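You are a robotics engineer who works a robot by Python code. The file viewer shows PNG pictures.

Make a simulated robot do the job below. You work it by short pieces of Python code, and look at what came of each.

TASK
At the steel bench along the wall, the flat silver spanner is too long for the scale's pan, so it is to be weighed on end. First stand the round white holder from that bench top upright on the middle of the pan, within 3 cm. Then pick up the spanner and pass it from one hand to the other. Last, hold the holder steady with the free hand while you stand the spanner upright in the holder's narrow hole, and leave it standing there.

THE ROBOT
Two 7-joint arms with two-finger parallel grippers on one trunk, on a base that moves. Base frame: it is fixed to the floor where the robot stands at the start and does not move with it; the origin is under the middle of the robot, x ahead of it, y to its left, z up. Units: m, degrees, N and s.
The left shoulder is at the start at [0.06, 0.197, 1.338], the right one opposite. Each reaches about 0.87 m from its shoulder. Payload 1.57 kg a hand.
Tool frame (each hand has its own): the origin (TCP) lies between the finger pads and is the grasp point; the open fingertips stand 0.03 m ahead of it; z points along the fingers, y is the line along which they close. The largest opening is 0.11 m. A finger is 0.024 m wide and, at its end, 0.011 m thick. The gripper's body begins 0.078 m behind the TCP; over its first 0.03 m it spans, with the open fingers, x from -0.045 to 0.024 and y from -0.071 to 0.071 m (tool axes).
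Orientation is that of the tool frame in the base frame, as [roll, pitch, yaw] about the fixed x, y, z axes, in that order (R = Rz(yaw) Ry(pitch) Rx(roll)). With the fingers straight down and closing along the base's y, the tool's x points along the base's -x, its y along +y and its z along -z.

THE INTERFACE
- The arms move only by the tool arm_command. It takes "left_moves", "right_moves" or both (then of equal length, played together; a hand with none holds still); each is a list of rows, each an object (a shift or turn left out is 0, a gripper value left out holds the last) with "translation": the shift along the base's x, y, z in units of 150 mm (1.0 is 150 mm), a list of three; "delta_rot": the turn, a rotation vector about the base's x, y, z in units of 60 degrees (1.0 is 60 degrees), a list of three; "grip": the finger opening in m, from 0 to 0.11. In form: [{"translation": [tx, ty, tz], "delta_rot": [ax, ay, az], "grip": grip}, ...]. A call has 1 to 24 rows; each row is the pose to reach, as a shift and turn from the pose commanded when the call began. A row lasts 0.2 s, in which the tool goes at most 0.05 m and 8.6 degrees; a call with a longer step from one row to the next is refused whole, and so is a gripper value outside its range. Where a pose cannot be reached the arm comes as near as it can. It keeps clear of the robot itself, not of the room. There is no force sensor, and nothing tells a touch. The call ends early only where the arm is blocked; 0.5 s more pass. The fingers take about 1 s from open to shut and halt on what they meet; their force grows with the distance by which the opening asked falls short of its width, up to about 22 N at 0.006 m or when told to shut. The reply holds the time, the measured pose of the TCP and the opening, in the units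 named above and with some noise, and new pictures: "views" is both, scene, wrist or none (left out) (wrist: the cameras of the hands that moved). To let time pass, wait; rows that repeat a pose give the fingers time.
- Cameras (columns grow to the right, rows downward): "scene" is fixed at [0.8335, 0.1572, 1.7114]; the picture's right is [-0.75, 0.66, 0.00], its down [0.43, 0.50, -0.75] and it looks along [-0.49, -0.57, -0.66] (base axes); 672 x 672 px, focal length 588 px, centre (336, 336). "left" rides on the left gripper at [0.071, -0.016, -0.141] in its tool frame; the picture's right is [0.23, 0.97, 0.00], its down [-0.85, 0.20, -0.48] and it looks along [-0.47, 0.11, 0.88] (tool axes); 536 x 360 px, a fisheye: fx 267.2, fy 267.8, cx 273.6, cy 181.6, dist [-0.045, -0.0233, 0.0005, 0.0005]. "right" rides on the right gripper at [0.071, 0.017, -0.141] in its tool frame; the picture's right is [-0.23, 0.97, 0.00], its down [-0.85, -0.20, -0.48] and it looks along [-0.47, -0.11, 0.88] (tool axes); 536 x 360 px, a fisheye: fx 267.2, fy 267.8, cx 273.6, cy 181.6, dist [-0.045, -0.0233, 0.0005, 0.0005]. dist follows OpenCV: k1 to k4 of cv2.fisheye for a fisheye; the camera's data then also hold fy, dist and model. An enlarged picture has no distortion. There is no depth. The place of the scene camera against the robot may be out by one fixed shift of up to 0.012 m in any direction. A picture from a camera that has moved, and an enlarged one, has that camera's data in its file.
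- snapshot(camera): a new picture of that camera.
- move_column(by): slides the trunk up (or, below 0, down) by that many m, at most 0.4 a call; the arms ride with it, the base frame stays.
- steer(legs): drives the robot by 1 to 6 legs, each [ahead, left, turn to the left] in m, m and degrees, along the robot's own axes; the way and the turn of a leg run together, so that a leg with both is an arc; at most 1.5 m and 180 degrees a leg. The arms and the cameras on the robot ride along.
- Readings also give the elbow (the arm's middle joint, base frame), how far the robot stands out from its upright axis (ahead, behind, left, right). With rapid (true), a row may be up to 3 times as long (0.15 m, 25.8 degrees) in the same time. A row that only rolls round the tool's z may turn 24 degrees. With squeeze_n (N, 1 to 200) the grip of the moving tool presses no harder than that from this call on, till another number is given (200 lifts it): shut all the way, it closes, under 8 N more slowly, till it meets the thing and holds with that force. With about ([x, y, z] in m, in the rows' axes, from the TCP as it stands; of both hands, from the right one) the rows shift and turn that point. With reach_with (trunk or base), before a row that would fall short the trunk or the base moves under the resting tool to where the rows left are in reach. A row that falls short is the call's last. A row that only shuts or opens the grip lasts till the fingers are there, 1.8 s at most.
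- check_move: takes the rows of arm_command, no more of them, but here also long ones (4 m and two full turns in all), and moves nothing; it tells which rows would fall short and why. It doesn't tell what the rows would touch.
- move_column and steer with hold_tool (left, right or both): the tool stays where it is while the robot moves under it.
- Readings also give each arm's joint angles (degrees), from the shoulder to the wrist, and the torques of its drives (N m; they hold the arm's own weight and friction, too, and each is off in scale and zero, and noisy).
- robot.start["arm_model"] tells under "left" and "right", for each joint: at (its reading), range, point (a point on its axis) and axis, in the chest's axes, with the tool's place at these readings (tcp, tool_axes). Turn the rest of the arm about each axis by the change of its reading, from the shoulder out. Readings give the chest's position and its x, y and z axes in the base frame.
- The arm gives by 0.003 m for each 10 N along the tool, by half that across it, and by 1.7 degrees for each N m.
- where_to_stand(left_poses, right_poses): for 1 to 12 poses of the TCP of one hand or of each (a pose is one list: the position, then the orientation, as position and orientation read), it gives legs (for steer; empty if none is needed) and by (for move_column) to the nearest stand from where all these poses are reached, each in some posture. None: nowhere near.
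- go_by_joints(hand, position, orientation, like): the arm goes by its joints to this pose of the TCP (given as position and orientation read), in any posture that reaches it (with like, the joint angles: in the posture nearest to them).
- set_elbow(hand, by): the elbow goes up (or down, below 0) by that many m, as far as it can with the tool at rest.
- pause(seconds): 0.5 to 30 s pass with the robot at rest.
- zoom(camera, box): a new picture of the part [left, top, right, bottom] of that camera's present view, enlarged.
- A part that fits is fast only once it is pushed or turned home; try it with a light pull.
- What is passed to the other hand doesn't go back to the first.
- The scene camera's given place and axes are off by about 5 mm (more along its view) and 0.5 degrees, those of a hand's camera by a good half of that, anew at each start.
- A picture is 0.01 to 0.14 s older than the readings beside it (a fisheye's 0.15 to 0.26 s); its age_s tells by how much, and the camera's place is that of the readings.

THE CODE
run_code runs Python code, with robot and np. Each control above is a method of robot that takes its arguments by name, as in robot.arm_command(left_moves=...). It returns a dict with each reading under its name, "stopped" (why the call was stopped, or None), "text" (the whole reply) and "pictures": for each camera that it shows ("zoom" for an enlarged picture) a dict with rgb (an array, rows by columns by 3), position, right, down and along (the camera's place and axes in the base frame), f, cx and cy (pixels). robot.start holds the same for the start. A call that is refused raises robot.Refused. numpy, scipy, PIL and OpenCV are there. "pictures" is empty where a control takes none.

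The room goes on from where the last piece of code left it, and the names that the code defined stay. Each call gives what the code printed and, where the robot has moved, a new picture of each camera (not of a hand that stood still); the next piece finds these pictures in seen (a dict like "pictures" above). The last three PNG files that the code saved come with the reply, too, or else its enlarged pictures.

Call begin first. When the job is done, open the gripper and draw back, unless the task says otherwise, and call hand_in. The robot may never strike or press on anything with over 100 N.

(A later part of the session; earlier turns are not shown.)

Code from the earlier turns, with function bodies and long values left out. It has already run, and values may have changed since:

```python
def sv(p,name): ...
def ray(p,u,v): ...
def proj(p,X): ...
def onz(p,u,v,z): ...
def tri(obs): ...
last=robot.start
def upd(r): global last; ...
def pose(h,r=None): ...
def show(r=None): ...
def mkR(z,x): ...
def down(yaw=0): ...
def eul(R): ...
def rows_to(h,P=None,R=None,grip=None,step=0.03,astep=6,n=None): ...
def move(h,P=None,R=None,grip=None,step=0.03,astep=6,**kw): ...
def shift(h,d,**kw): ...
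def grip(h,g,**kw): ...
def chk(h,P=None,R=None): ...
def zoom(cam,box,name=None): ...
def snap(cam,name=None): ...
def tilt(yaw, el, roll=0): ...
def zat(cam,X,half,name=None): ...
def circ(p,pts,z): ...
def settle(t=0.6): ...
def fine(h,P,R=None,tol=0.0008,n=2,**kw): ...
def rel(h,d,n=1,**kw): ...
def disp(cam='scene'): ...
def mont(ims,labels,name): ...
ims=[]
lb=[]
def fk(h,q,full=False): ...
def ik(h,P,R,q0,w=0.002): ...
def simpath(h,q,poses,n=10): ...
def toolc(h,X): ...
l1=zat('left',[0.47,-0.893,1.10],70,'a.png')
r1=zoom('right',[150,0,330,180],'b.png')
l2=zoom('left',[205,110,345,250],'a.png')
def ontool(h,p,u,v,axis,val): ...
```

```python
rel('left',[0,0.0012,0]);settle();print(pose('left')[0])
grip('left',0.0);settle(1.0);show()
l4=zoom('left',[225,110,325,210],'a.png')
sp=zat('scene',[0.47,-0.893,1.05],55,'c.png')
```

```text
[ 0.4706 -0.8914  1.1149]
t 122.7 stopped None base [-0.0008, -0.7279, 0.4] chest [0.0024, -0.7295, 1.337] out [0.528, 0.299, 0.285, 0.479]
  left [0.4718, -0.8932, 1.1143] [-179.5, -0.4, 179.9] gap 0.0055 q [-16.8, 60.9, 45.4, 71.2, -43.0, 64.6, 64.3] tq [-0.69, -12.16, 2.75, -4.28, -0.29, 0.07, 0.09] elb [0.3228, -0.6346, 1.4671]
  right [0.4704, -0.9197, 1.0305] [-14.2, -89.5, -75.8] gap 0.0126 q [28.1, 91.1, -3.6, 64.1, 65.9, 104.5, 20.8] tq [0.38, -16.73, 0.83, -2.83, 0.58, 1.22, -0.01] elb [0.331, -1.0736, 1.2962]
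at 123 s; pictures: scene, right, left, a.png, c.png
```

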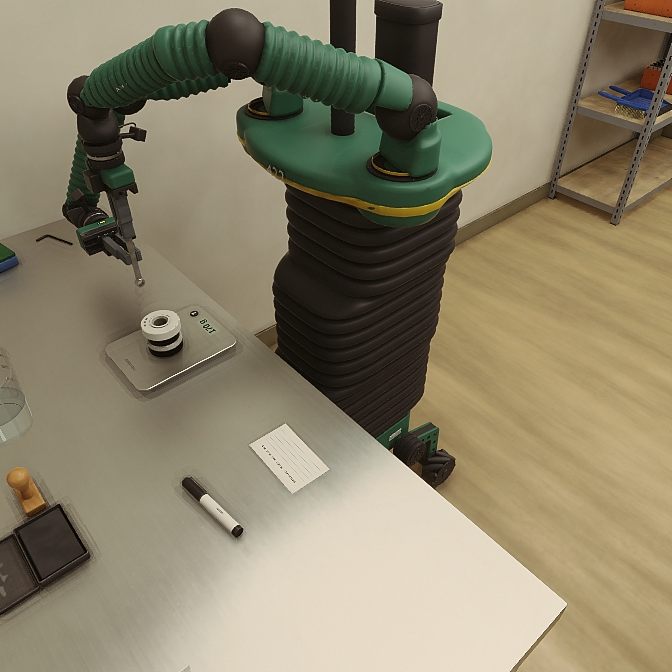

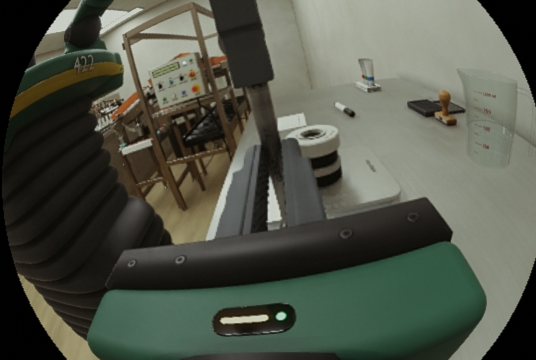

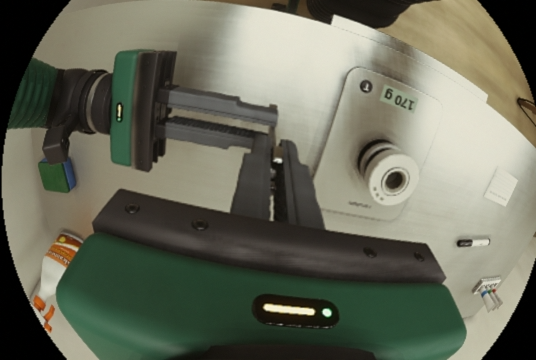

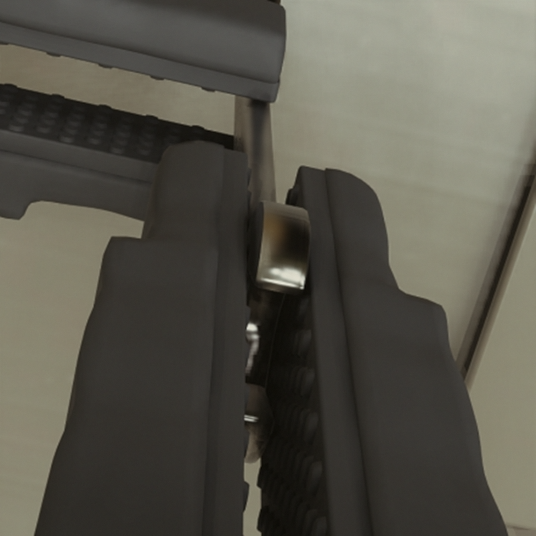

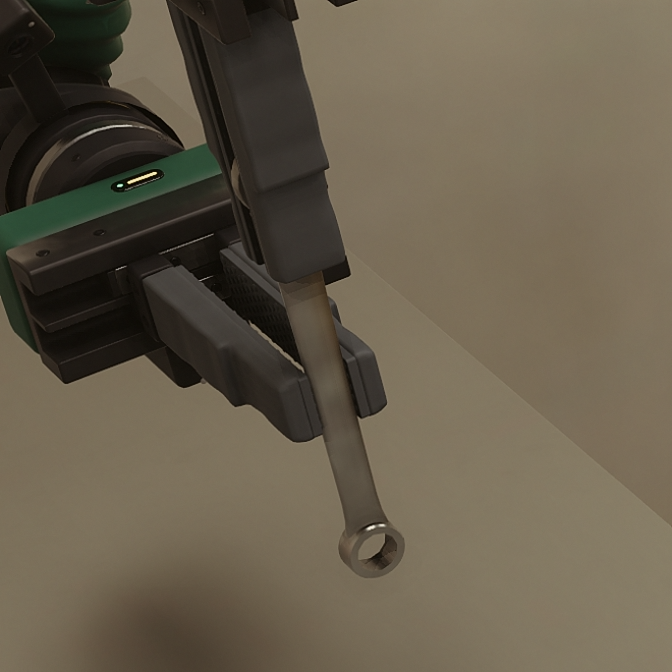

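```python
grip('right',0.06);settle();show()
rel('right',[0,-0.05,0],n=5);settle(1.0);show()
l5=zoom('left',[225,80,345,200],'a.png')
r5=zoom('right',[180,20,360,200],'b.png')
sp5=zat('scene',[0.47,-0.893,1.04],55,'c.png')
```

```text
t 124.1 stopped None base [-0.0008, -0.7279, 0.4] chest [0.0024, -0.7295, 1.337] out [0.527, 0.299, 0.285, 0.479]
  left [0.4717, -0.893, 1.114] [-179.7, -0.4, 179.8] gap 0.0055 q [-16.9, 61.0, 45.3, 71.0, -43.0, 64.8, 64.3] tq [-0.89, -12.55, 3.07, -4.79, -0.2, -0.16, 0.08] elb [0.3213, -0.6359, 1.467]
  right [0.4703, -0.9195, 1.0309] [-18.1, -89.3, -72.3] gap 0.0601 q [28.1, 91.1, -3.5, 64.1, 65.9, 104.5, 20.9] tq [-0.04, -16.24, 0.72, -2.59, 0.46, 1.07, -0.03] elb [0.331, -1.0736, 1.2962]
t 127.2 stopped None base [-0.0008, -0.7279, 0.4] chest [0.0029, -0.73, 1.3405] out [0.528, 0.299, 0.285, 0.529]
  left [0.4717, -0.893, 1.114] [-179.7, -0.4, 179.8] gap 0.0055 q [-16.9, 61.2, 45.2, 71.1, -43.1, 64.5, 64.4] tq [-0.71, -12.49, 3.05, -4.86, -0.24, -0.14, 0.09] elb [0.3248, -0.6369, 1.4691]
  right [0.4727, -0.97, 1.0299] [-18.2, -89.4, -72.1] gap 0.0601 q [36.5, 95.7, 2.4, 52.3, 57.3, 107.0, 28.0] tq [-0.04, -16.67, 1.23, -3.23, 0.59, 1.02, -0.03] elb [0.3064, -1.1045, 1.2768]
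at 127 s; pictures: scene, right, a.png, b.png, c.png
```

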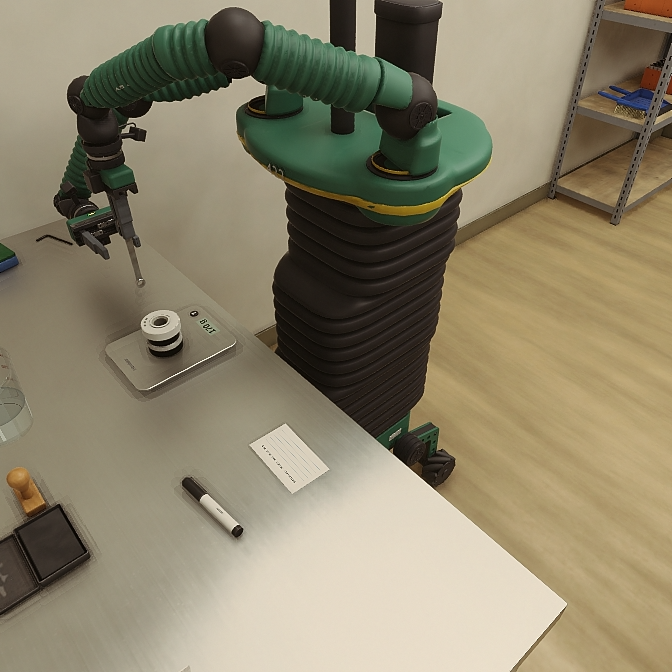

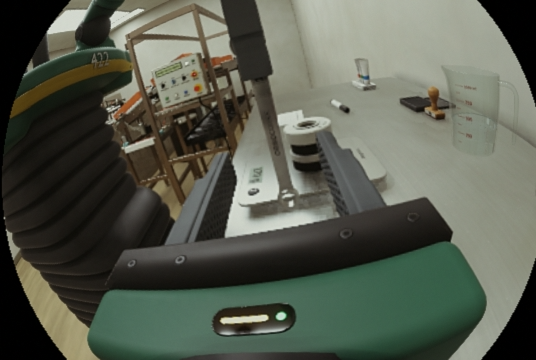

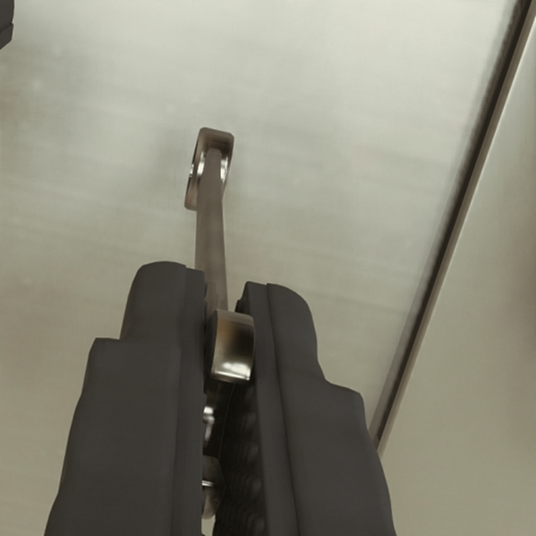

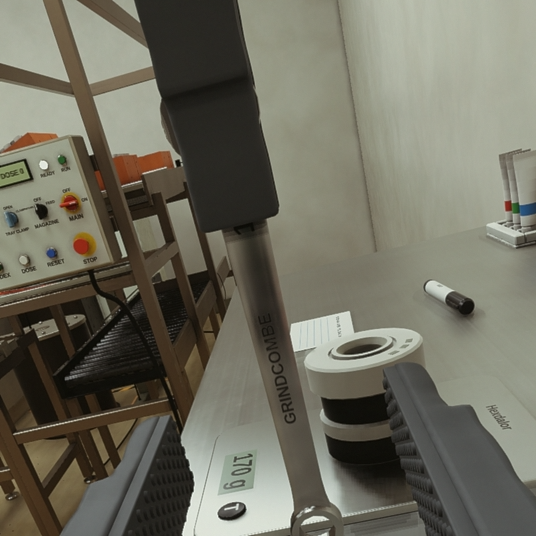

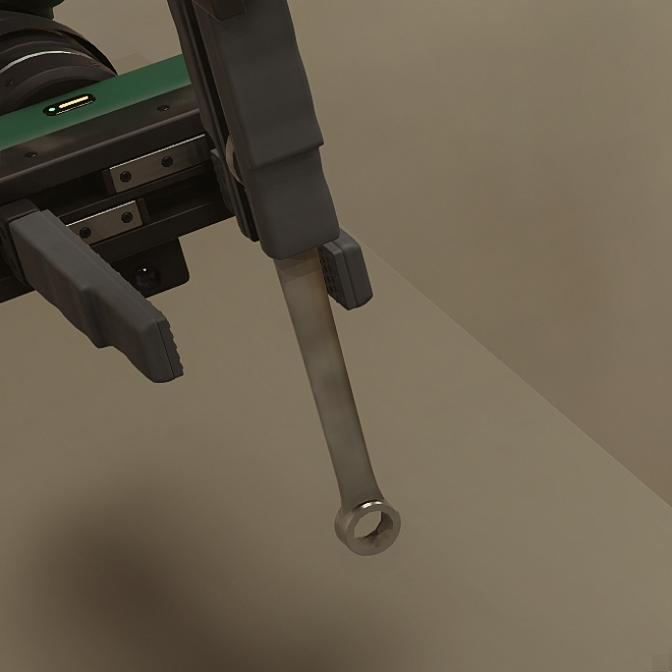

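```python
r5b=zoom('right',[250,160,330,240],'a.png')
move('left',[0.475,-0.88,1.19],down(0),step=0.012)
move('left',[0.509,-0.726,1.20],down(0),step=0.015);settle(1.0);show()
chk('right',[0.509,-0.86,1.01],tilt(90,20,180))
l6=zoom('left',[225,70,345,190],'b.png')
r6=zat('right',[0.509,-0.726,1.02],50,'c.png')
```

```text
t 132.8 stopped None base [-0.0008, -0.7279, 0.4] chest [0.0015, -0.7284, 1.3389] out [0.56, 0.299, 0.285, 0.53]
  left [0.5078, -0.7261, 1.2009] [-180.0, 0.1, 179.9] gap 0.0055 q [9.3, 44.3, 50.7, 87.6, -36.5, 65.5, 48.5] tq [-0.89, -10.41, 3.01, -5.5, -0.23, -0.16, 0.03] elb [0.2891, -0.5157, 1.5457]
  right [0.4719, -0.971, 1.0309] [-18.1, -89.3, -72.1] gap 0.0601 q [36.5, 95.7, 2.4, 52.1, 57.3, 107.2, 28.1] tq [0.04, -16.75, 1.4, -3.26, 0.6, 1.0, -0.04] elb [0.306, -1.1056, 1.2728]
every row is in reach
at 133 s; pictures: scene, left, a.png, b.png, c.png
```

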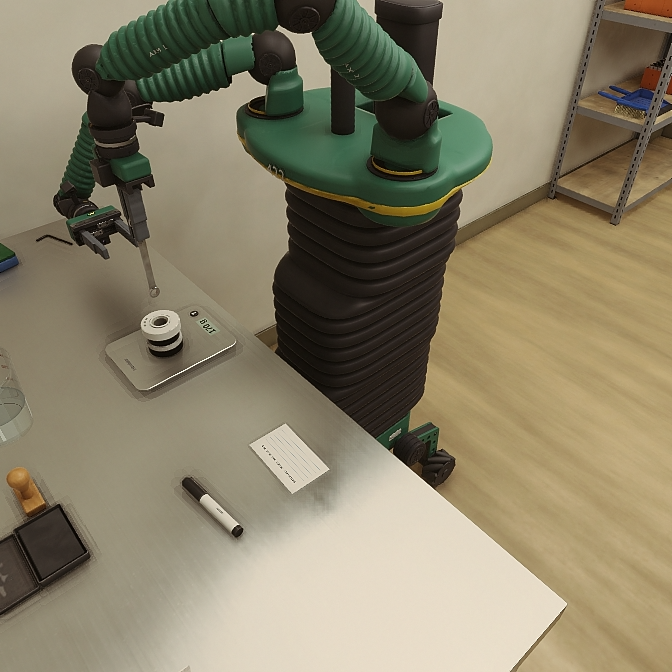

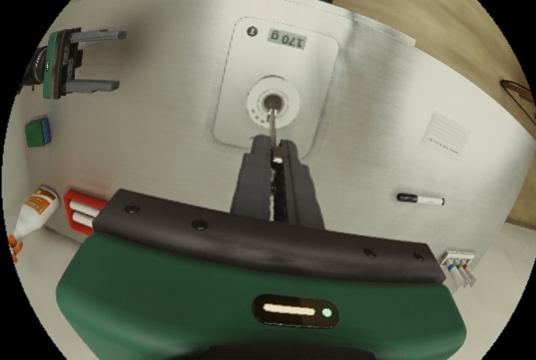

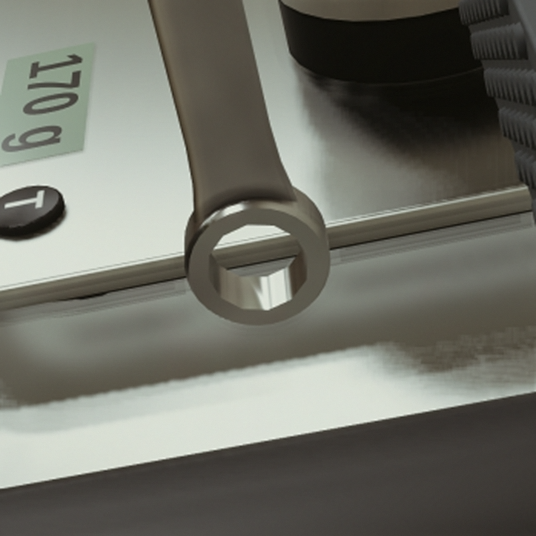

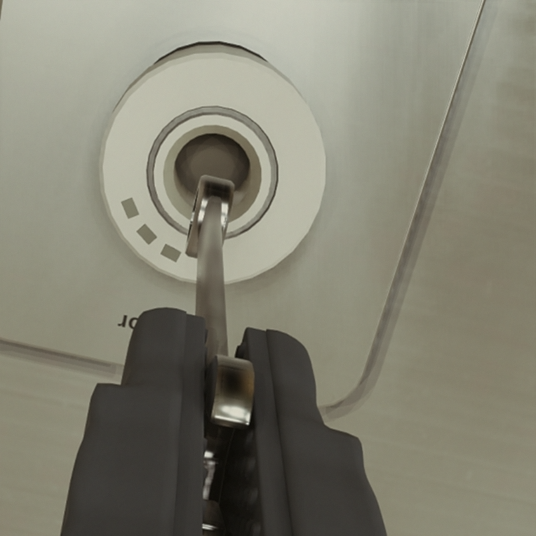

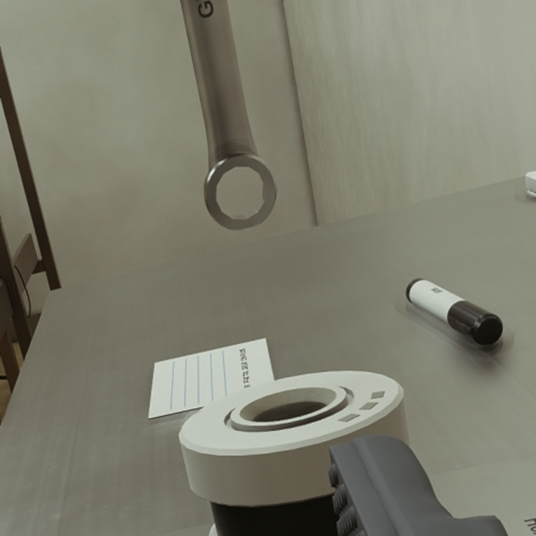

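```python
X,e=tri([(l6,212,172),(r6,289,404)]);print('mouth',X,e)
X,e=tri([(l6,210,217),(r6,240,192)]);print('ring',X,e,toolc('left',X))
print('sq',tri([(l6,147,234),(r6,368,407)]))
move('right',[0.509,-0.87,1.015],tilt(90,20,180),grip=0.11,step=0.015,astep=3)
fine('right',[0.509,-0.81,0.995],tilt(90,20,180),step=0.012,tol=0.002);show()
r7=zat('right',[0.509,-0.726,1.0],85,'a.png')
l7=zoom('left',[165,30,345,210],'b.png')
sp=zat('scene',[0.509,-0.76,0.99],70,'c.png')
```

```text
mouth [ 0.511  -0.7267  0.9836] [0.0024 0.0024]
ring [ 0.5083 -0.7275  1.05  ] [0.0018 0.0018] [-0.0003 -0.0014  0.1509]
sq (array([ 0.5346, -0.7431,  0.9822]), array([0.0012, 0.0012]))
fine right [ 0.5105 -0.8103  0.9957] [-179.8, -70.0, 89.8] gap 0.1097
t 139.1 stopped None base [-0.0008, -0.7279, 0.4] chest [0.0016, -0.7275, 1.3389] out [0.58, 0.299, 0.285, 0.364]
  left [0.5077, -0.7259, 1.2009] [-180.0, 0.1, 179.9] gap 0.0055 q [9.2, 44.3, 50.7, 87.5, -36.5, 65.5, 48.6] tq [-0.82, -10.25, 2.9, -5.35, -0.24, -0.14, 0.13] elb [0.2933, -0.5198, 1.5477]
  right [0.5105, -0.8103, 0.9957] [-179.8, -70.0, 89.8] gap 0.1097 q [19.1, 81.0, 6.3, 77.6, 63.5, 72.3, 23.3] tq [-0.22, -16.13, 1.98, -2.64, 0.48, 1.0, -0.02] elb [0.3579, -1.0202, 1.3553]
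at 139 s; pictures: scene, right, a.png, b.png, c.png
```

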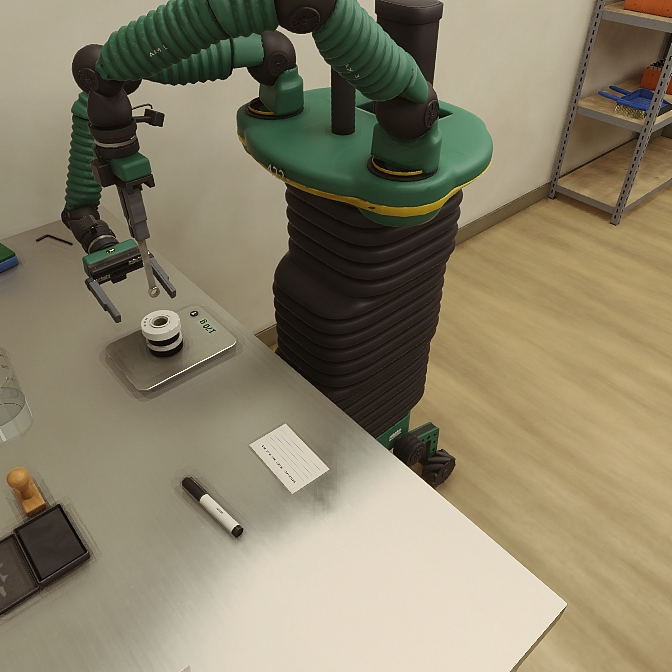

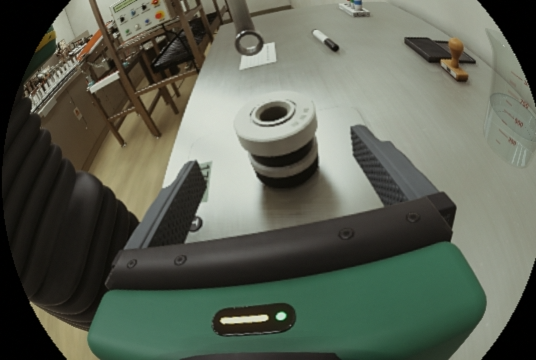

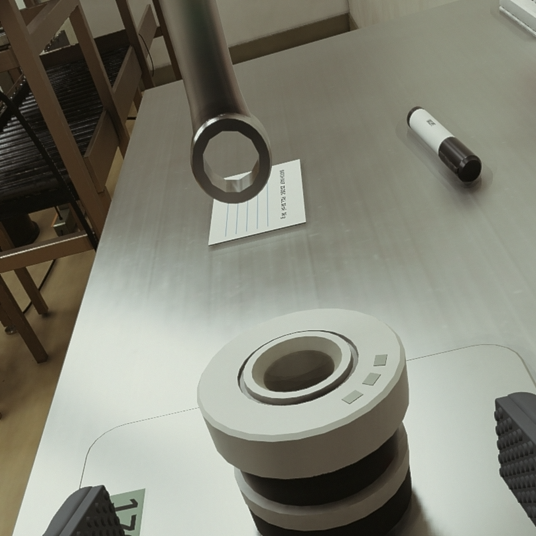

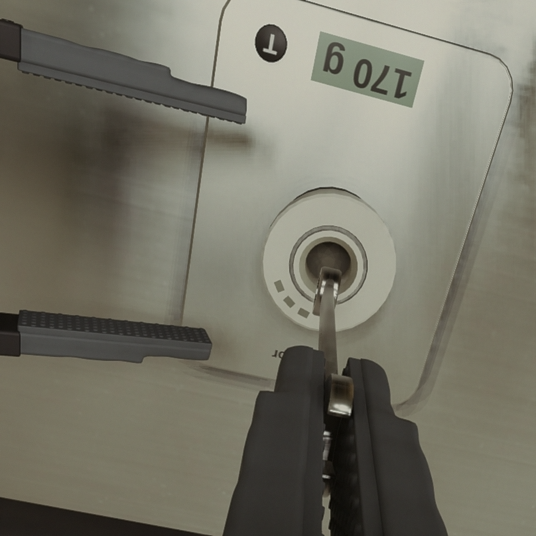

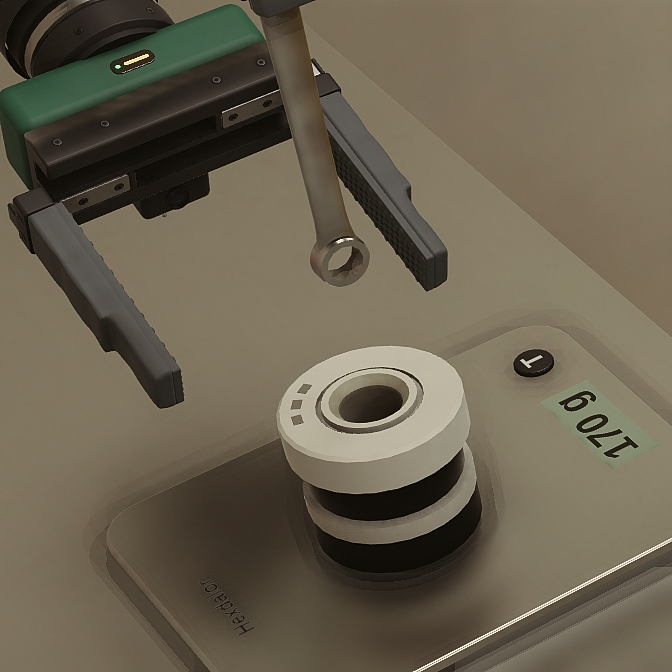

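```python
X,e=tri([(l7,328,263),(r7,297,363)]);print('mouth',X,e)
print('sq',tri([(l7,289,301),(r7,371,379)]))
print('right cam only',onz(r7,297,363,0.984),' left only',onz(l7,328,263,0.984))
fine('right',[0.510,-0.7275,0.971],tilt(90,20,180),step=0.008,tol=0.0015,n=1);show()
r8=zoom('right',[170,70,380,250],'a.png')
l8=zoom('left',[205,40,345,180],'b.png')
sp=zat('scene',[0.509,-0.74,0.98],60,'c.png')
```

```text
mouth [ 0.5102 -0.7264  0.9819] [0.0021 0.0021]
sq (array([ 0.5341, -0.7431,  0.9813]), array([0.0008, 0.0008]))
right cam only [ 0.5123 -0.7285  0.984 ]  left only [ 0.5077 -0.7269  0.984 ]
pos err [ 0.0054 -0.001   0.    ] time: 141.8
left_position: [0.5079, -0.7258, 1.201]
left_orientation: [-180.0, 0.1, 179.9]
left_finger_gap: 0.0055
left_joint angles: [9.2, 44.3, 50.7, 87.3, -36.5, 65.6, 48.5]
left_joint torques: [-1.38, -9.57, 2.9, -5.35, -0.16, -0.05, 0.06]
left_elbow: [0.293, -0.5198, 1.546]
right_position: [0.5
fine right [ 0.5109 -0.7287  0.9706] [-179.8, -69.9, 89.8] gap 0.1097
t 143.6 stopped None base [-0.0008, -0.7279, 0.4] chest [0.0024, -0.7269, 1.3398] out [0.583, 0.299, 0.285, 0.32]
  left [0.508, -0.7259, 1.2008] [-180.0, 0.1, 179.9] gap 0.0055 q [9.2, 44.3, 50.7, 87.3, -36.5, 65.6, 48.5] tq [-0.7, -10.22, 2.77, -5.36, -0.2, -0.11, 0.09] elb [0.293, -0.5198, 1.546]
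  right [0.5109, -0.7287, 0.9706] [-179.8, -69.9, 89.8] gap 0.1097 q [12.8, 85.0, 11.7, 76.4, 67.7, 64.2, 22.8] tq [-0.06, -16.14, 2.73, -1.98, 0.45, 0.98, -0.02] elb [0.3661, -0.9836, 1.332]
at 144 s; pictures: scene, right, a.png, b.png, c.png
```

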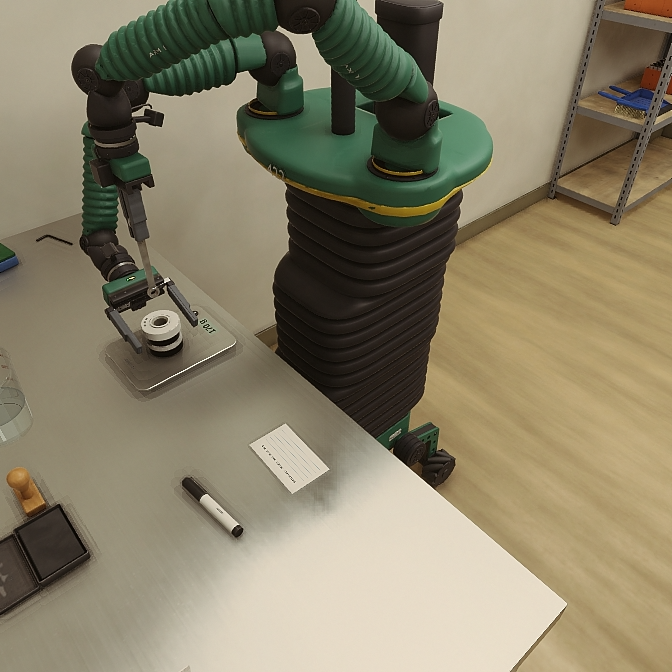

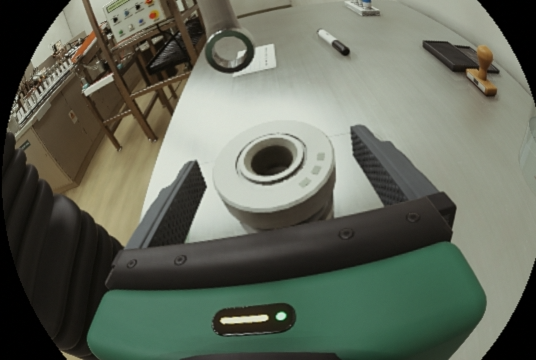

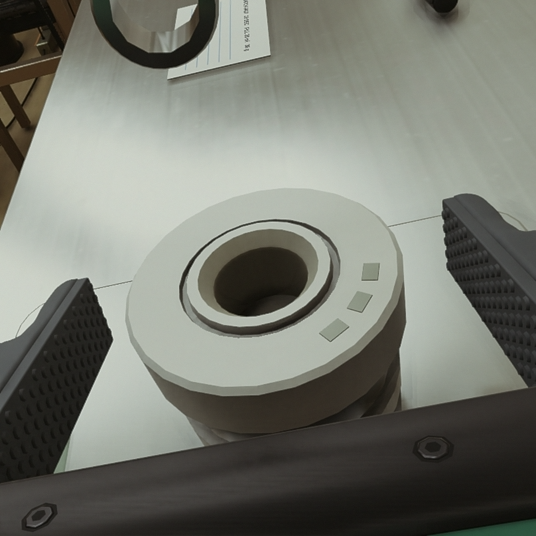

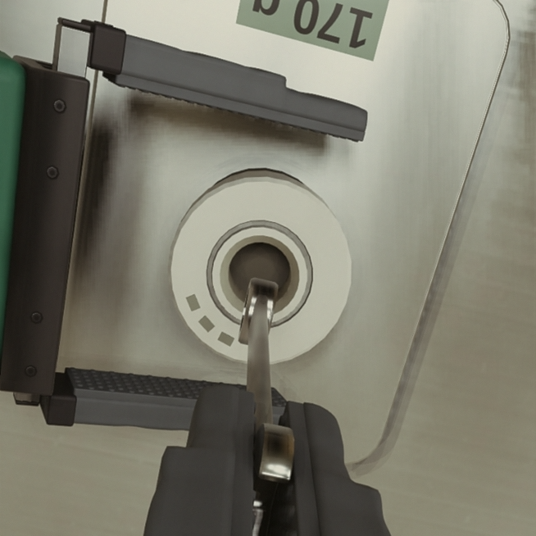

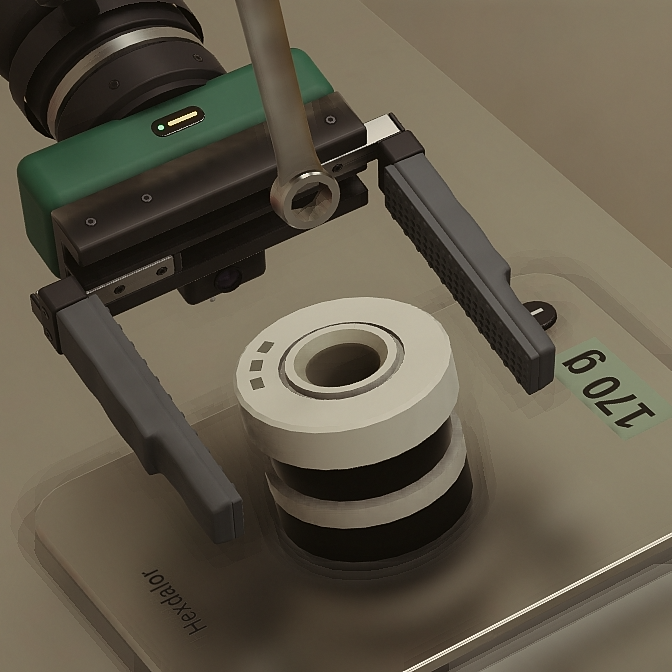

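```python
print('tips',ontool('right',r8,88,278,2,0.029),ontool('right',r8,443,200,2,0.029))
print('mouth',toolc('right',onz(r8,260,272,0.984)))
for g in (0.09,0.08): grip('right',g)
settle()
l9=zoom('left',[225,55,325,155],'b.png')
r9=zoom('right',[180,80,370,250],'a.png');show()
```

```text
tips [ 0.0103 -0.0536  0.029 ] [0.0099 0.056  0.029 ]
mouth [ 0.0133  0.002  -0.0027]
t 145.4 stopped None base [-0.0008, -0.7279, 0.4] chest [0.0023, -0.7269, 1.3398] out [0.568, 0.299, 0.285, 0.321]
  left [0.5079, -0.7259, 1.2009] [-180.0, 0.1, 179.9] gap 0.0055 q [9.2, 44.3, 50.7, 87.3, -36.5, 65.6, 48.5] tq [-0.75, -9.79, 3.13, -5.33, -0.25, -0.16, 0.11] elb [0.293, -0.5198, 1.546]
  right [0.512, -0.7283, 0.9724] [-180.0, -70.2, 89.9] gap 0.0799 q [12.8, 85.2, 11.8, 76.3, 67.7, 64.4, 22.8] tq [0.04, -16.07, 2.64, -2.29, 0.46, 1.02, -0.05] elb [0.366, -0.9829, 1.3325]
at 145 s; pictures: scene, right, b.png, a.png
```

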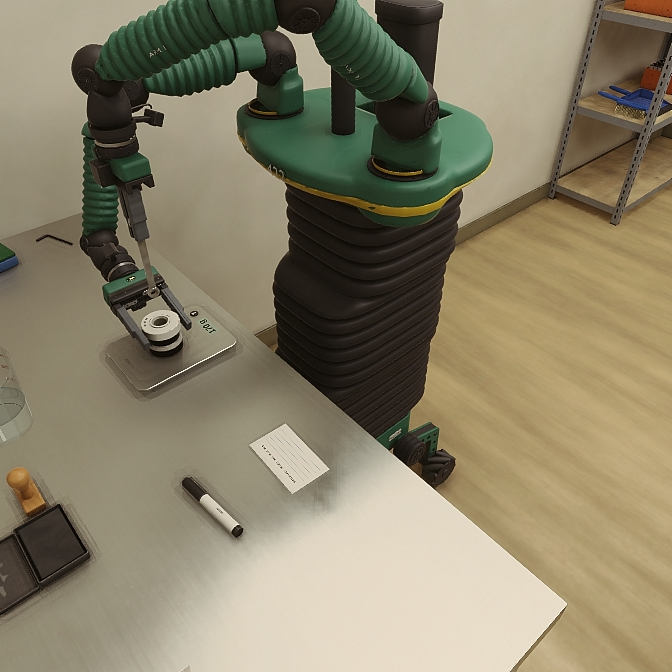

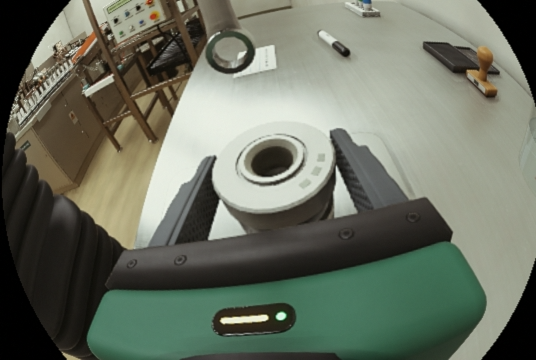

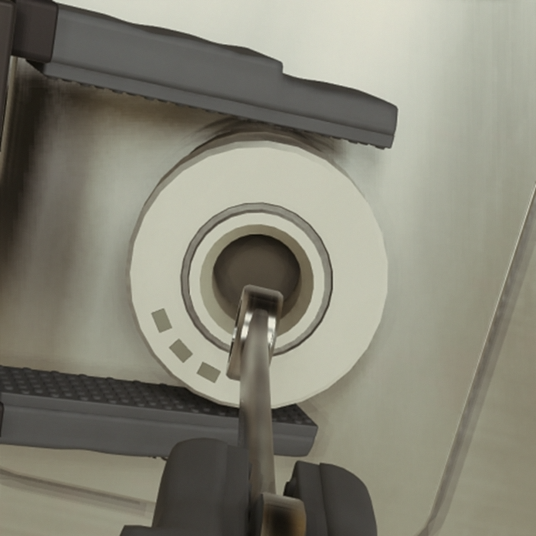

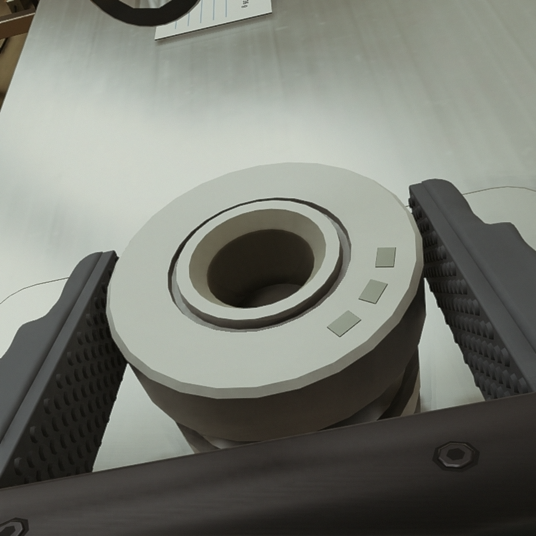

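```python
grip('right',0.075);grip('right',0.0);settle(1.0);show()
l9=zoom('left',[225,55,325,155],'b.png')
r9=zoom('right',[170,10,380,220],'a.png')
sp=zat('scene',[0.49,-0.73,0.97],60,'c.png')
```

```text
t 148.3 stopped None base [-0.0008, -0.7279, 0.4] chest [0.002, -0.7281, 1.3379] out [0.568, 0.299, 0.285, 0.316]
  left [0.5076, -0.7258, 1.201] [-180.0, 0.1, 179.9] gap 0.0055 q [9.7, 44.8, 51.8, 87.2, -37.3, 66.2, 49.0] tq [-0.88, -9.79, 2.87, -5.26, -0.21, -0.15, 0.08] elb [0.2967, -0.5177, 1.5449]
  right [0.5108, -0.7291, 0.9723] [179.5, -70.3, 90.2] gap 0.0724 q [12.0, 84.9, 10.6, 76.3, 68.9, 65.3, 22.4] tq [0.33, -15.8, 1.7, -2.64, 0.47, 0.38, -0.02] elb [0.3683, -0.9846, 1.3308]
at 148 s; pictures: scene, right, b.png, a.png, c.png
```

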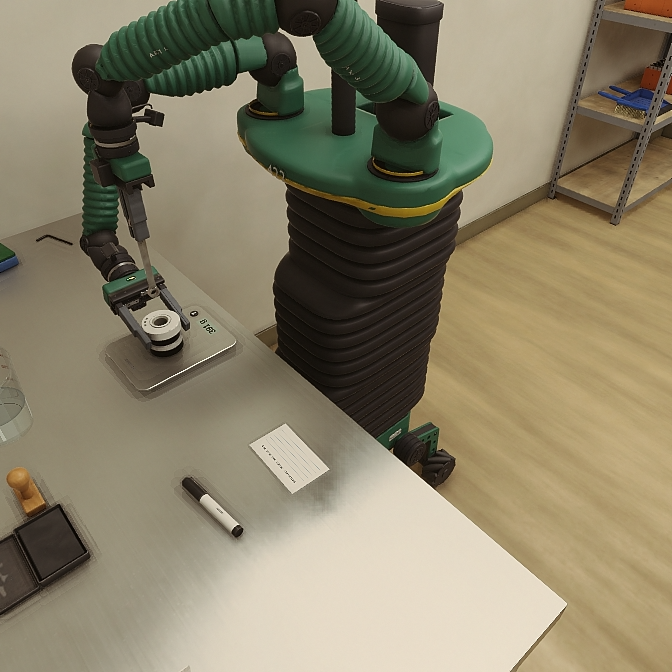

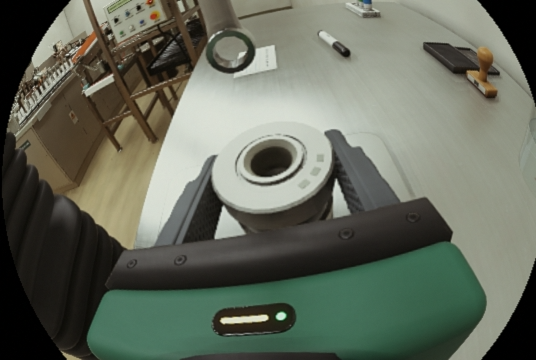

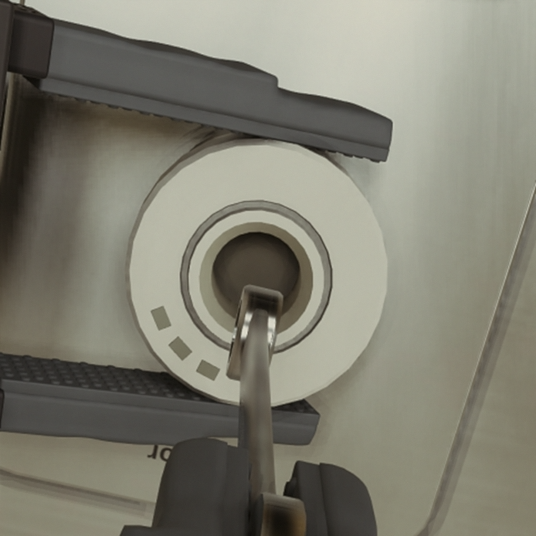

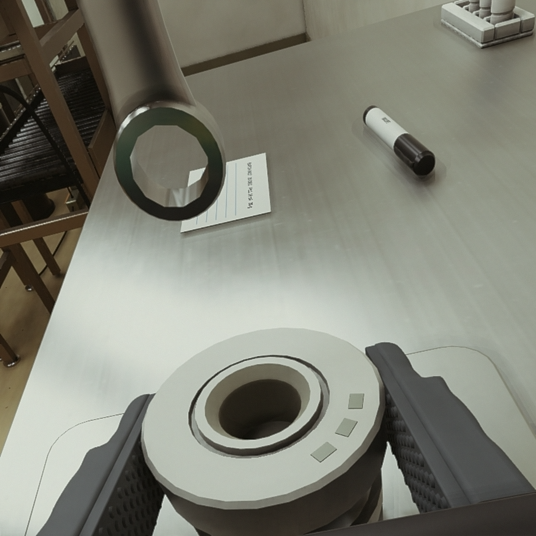

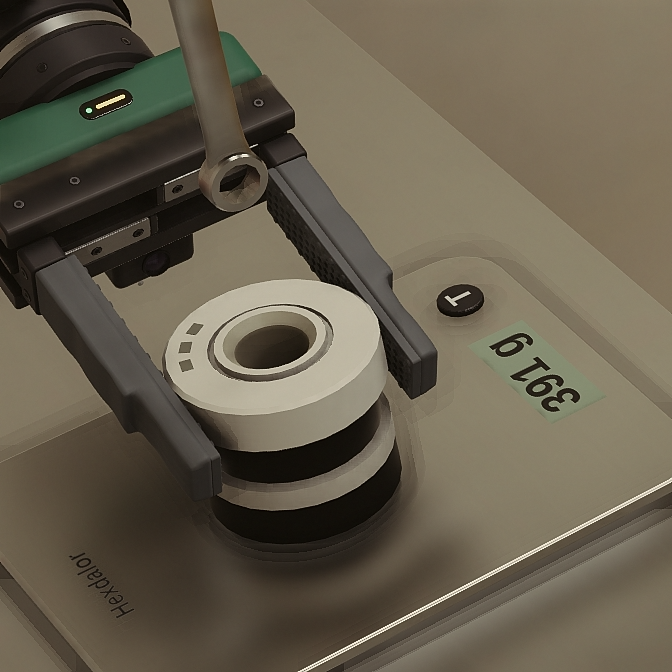

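```python
move('left',[0.509,-0.7255,1.154],down(0),step=0.008);settle(1.0);show()
la=zoom('left',[240,75,310,145],'b.png')
ra=zoom('right',[205,85,325,205],'a.png')
sa=zat('scene',[0.509,-0.726,0.99],30,'c.png')
```

```text
t 151.0 stopped None base [-0.0008, -0.7279, 0.4] chest [0.0021, -0.7282, 1.3379] out [0.568, 0.299, 0.285, 0.316]
  left [0.5094, -0.7243, 1.1537] [-180.0, 0.1, 179.9] gap 0.0055 q [8.1, 48.5, 48.1, 89.4, -40.0, 60.3, 50.5] tq [-0.64, -10.75, 2.84, -4.96, -0.21, -0.14, 0.08] elb [0.3098, -0.5201, 1.5267]
  right [0.5109, -0.7292, 0.9723] [179.5, -70.3, 90.2] gap 0.0724 q [12.0, 84.9, 10.6, 76.4, 69.0, 65.3, 22.3] tq [0.33, -15.57, 1.69, -2.39, 0.4, 0.39, -0.03] elb [0.3683, -0.9846, 1.3308]
at 151 s; pictures: scene, left, b.png, a.png, c.png
```

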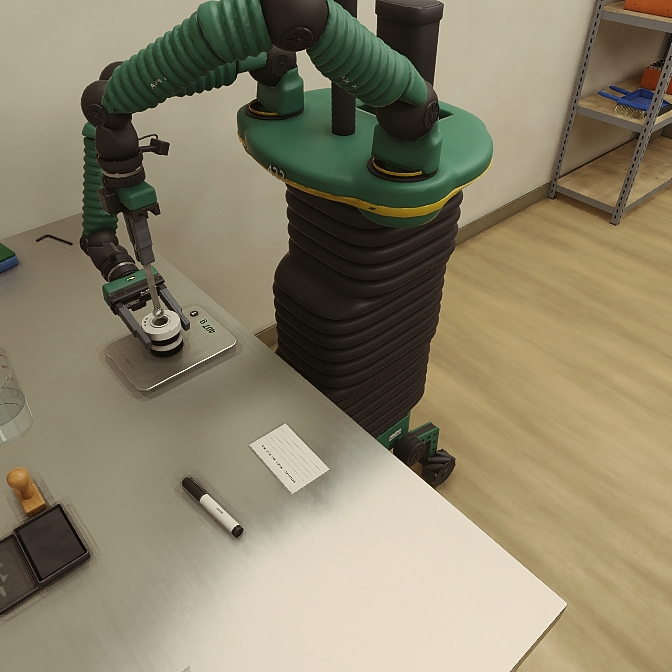

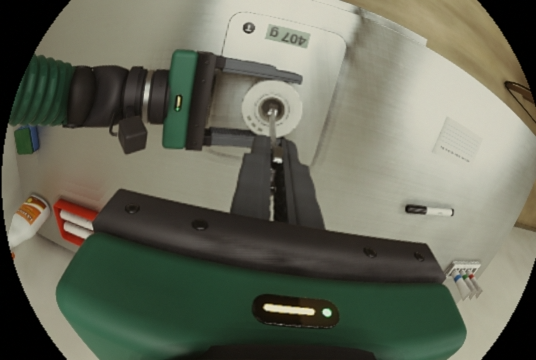

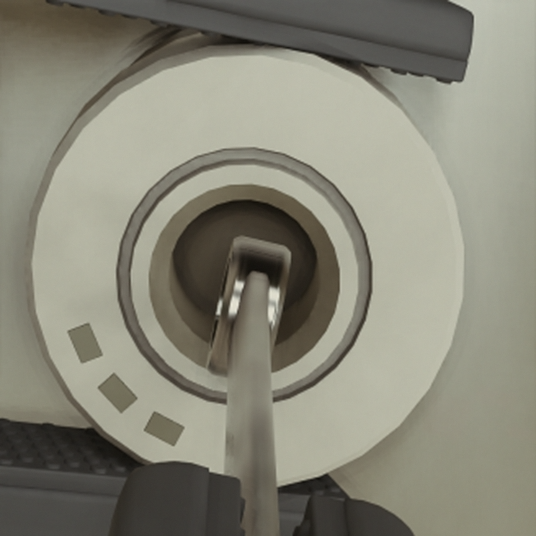

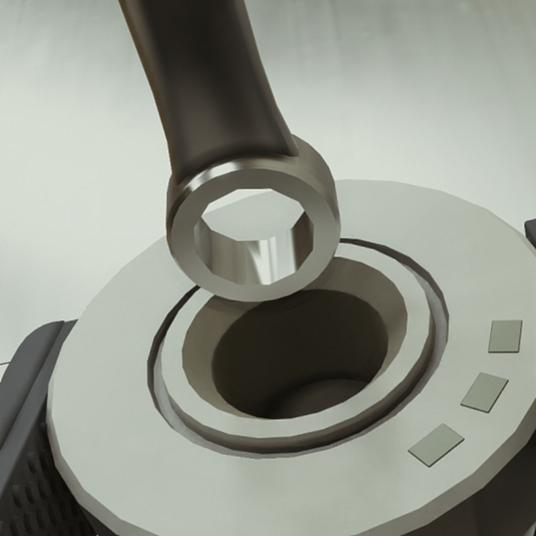

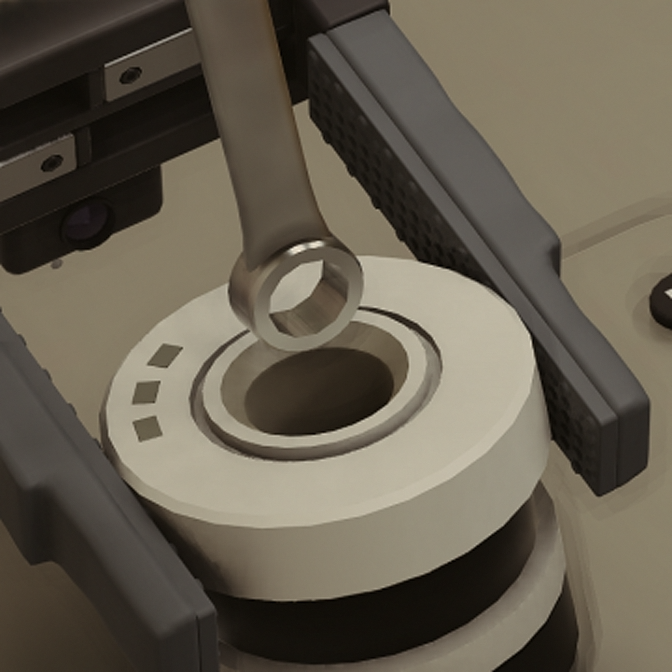

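```python
M=[(la,244,280),(ra,295,337),(sa,315,377)]
Rg=[(la,250,304),(ra,254,217),(sa,297,294)]
for idx in [(0,1),(0,2),(1,2),(0,1,2)]:
    m,e1=tri([M[i] for i in idx]);r_,e2=tri([Rg[i] for i in idx]);print(idx,m,r_,r_-m,e1,e2)
print('hole dia',circ(ra,[(212,375),(388,336),(315,290),(240,318),(365,303)],0.9785))
print('mouth dia',circ(ra,[(182,360),(407,315),(270,419),(330,257),(370,385)],0.9835))
P=onz(ra,295,337,0.9835)
def ony(p,u,v,y):
    o,d=ray(p,u,v);return o+d*(y-o[1])/d[1]
print('ring width',ony(ra,166,232,-0.7275)-ony(ra,341,215,-0.7275))
```

```text
(0, 1) [ 0.5111 -0.7262  0.9809] [ 0.5103 -0.7253  1.001 ] [-0.0009  0.0009  0.0201] [0.0016 0.0016] [0.0019 0.0019]
(0, 2) [ 0.5116 -0.7277  0.9806] [ 0.511  -0.7269  0.9993] [-0.0006  0.0008  0.0187] [0.0021 0.0021] [0.0024 0.0024]
(1, 2) [ 0.5133 -0.7271  0.9823] [ 0.513  -0.7257  1.0018] [-0.0003  0.0015  0.0195] [0.0006 0.0006] [0.0009 0.0009]
(0, 1, 2) [ 0.512  -0.727   0.9816] [ 0.5114 -0.7259  1.001 ] [-0.0006  0.0011  0.0194] [0.0025 0.0009 0.0018] [0.0029 0.0012 0.0022]
hole dia (array([ 0.5124, -0.7259]), np.float64(0.024926715085030474), array([-0.    ,  0.0001,  0.0001,  0.    , -0.0001]))
mouth dia (array([ 0.5127, -0.7273]), np.float64(0.030736978322149076), array([ 0.0001,  0.0001, -0.0001, -0.0001,  0.0001]))
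ring width [-0.0211  0.      0.0033]
at 151 s; pictures: none, as the robot has not moved
```

```python
tl0=np.array(last['left_joint torques'])
def stepdown(d,n=1):
    rel('left',d,n=n);settle(0.6)
    t=np.array(last['left_joint torques'])-tl0
    print(pose('left')[0],last['left_orientation'],t,'gap',last['left_finger_gap'],'R',pose('right')[0],last['right_finger_gap'])
    ims.append(disp('left'));lb.append(pose('left')[0][2]);return t
ims=[];lb=[]
t=stepdown([0.0005,-0.001,-0.008],2)
for i in range(4):
    t=stepdown([0,0,-0.004],2)
    if t[1]>1.6: break
mont(ims,lb,'c.png')
la=zoom('left',[240,75,310,145],'b.png')
ra=zoom('right',[205,85,325,205],'a.png')
```

```text
[ 0.5095 -0.7254  1.1459] [-180.0, 0.1, 179.9] [-0.13  0.03  0.42  0.07 -0.01  0.05 -0.04] gap 0.0055 R [ 0.511  -0.7292  0.9723] 0.0724
[ 0.5092 -0.725   1.1408] [-180.0, 0.1, 179.9] [-0.23 -0.19  0.32 -0.07 -0.05  0.02  0.01] gap 0.0055 R [ 0.511  -0.7292  0.9723] 0.0724
[ 0.5101 -0.7271  1.1368] [-180.0, 0.1, 179.9] [-0.19  0.1   0.02  0.27 -0.01  0.03  0.01] gap 0.0055 R [ 0.511  -0.7292  0.9723] 0.0724
[ 0.5111 -0.7272  1.1333] [-180.0, 0.1, 179.9] [-0.36  0.6   0.05  0.33 -0.01  0.03  0.01] gap 0.0055 R [ 0.511  -0.7292  0.9723] 0.0724
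[ 0.5092 -0.7267  1.1306] [-180.0, 0.1, 179.9] [-0.13  0.17  0.26  0.3  -0.03 -0.01 -0.03] gap 0.0055 R [ 0.511  -0.7292  0.9723] 0.0724
at 158 s; pictures: scene, left, c.png, b.png, a.png
```

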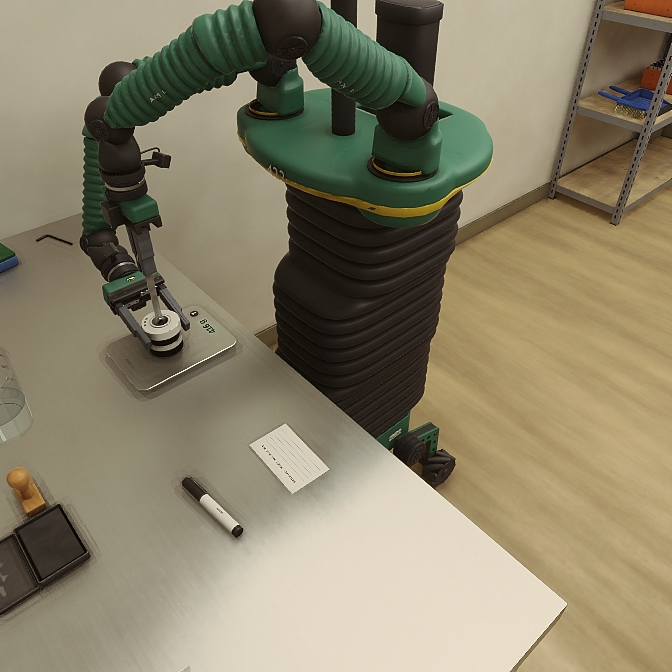

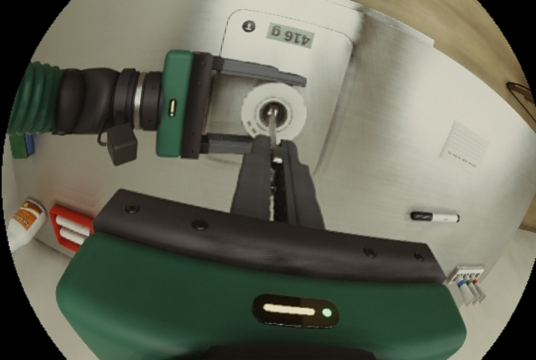

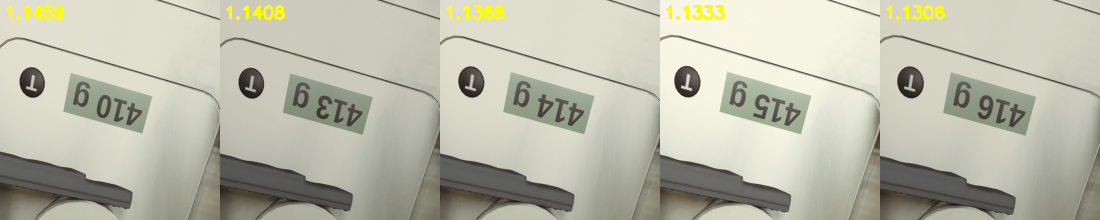

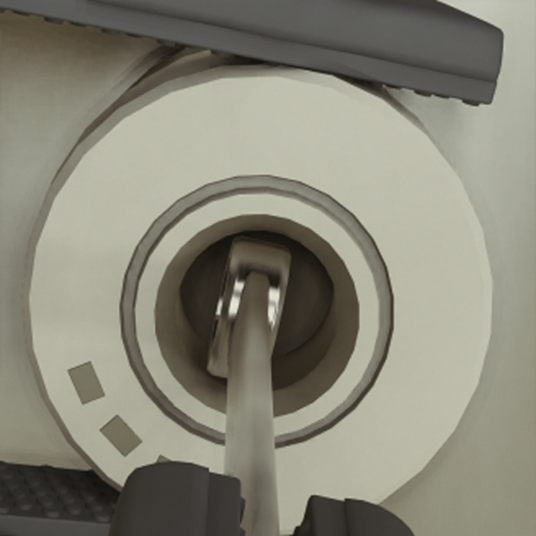

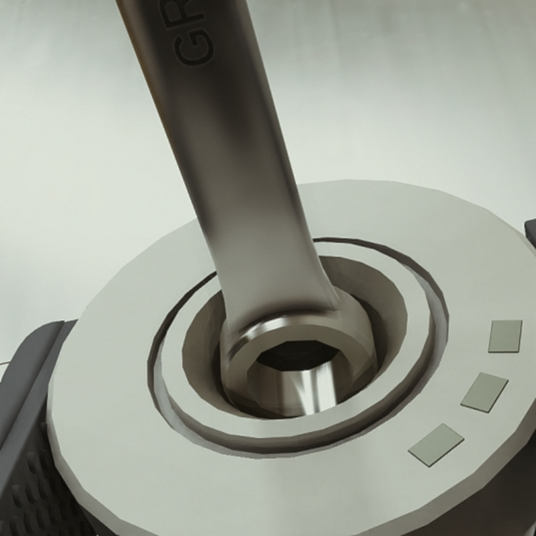

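```python
ims=[];lb=[]
for i in range(6):
    t=stepdown([0.0004 if i==0 else 0,0.0005 if i==0 else 0,-0.0025],1)
    if t[1]>1.3: break
mont(ims,lb,'c.png')
la=zoom('left',[240,80,310,150],'b.png')
ra=zoom('right',[205,85,325,205],'a.png')
```

```text
[ 0.5094 -0.7259  1.1263] [-180.0, 0.1, 179.9] [-0.16  0.1   0.15  0.14  0.    0.05  0.02] gap 0.0055 R [ 0.511  -0.7292  0.9723] 0.0724
[ 0.5109 -0.7258  1.1252] [-180.0, 0.1, 179.9] [-0.2   0.06  0.15  0.17 -0.04  0.   -0.01] gap 0.0055 R [ 0.511  -0.7293  0.9723] 0.0724
[ 0.5093 -0.7259  1.1217] [-180.0, 0.1, 179.9] [-0.28  0.11  0.11  0.32 -0.01  0.01  0.04] gap 0.0055 R [ 0.5111 -0.7293  0.9723] 0.0724
[ 0.5098 -0.7256  1.1207] [-180.0, 0.1, 179.9] [-0.08  1.2  -0.31  0.73 -0.02 -0.08  0.03] gap 0.0055 R [ 0.511  -0.7293  0.9723] 0.0724
[ 0.5098 -0.7259  1.1207] [-180.0, 0.1, 179.9] [-0.27  3.02 -1.58  2.1  -0.23 -0.25  0.03] gap 0.0055 R [ 0.511  -0.7293  0.9723] 0.0724
at 163 s; pictures: scene, left, c.png, b.png, a.png
```

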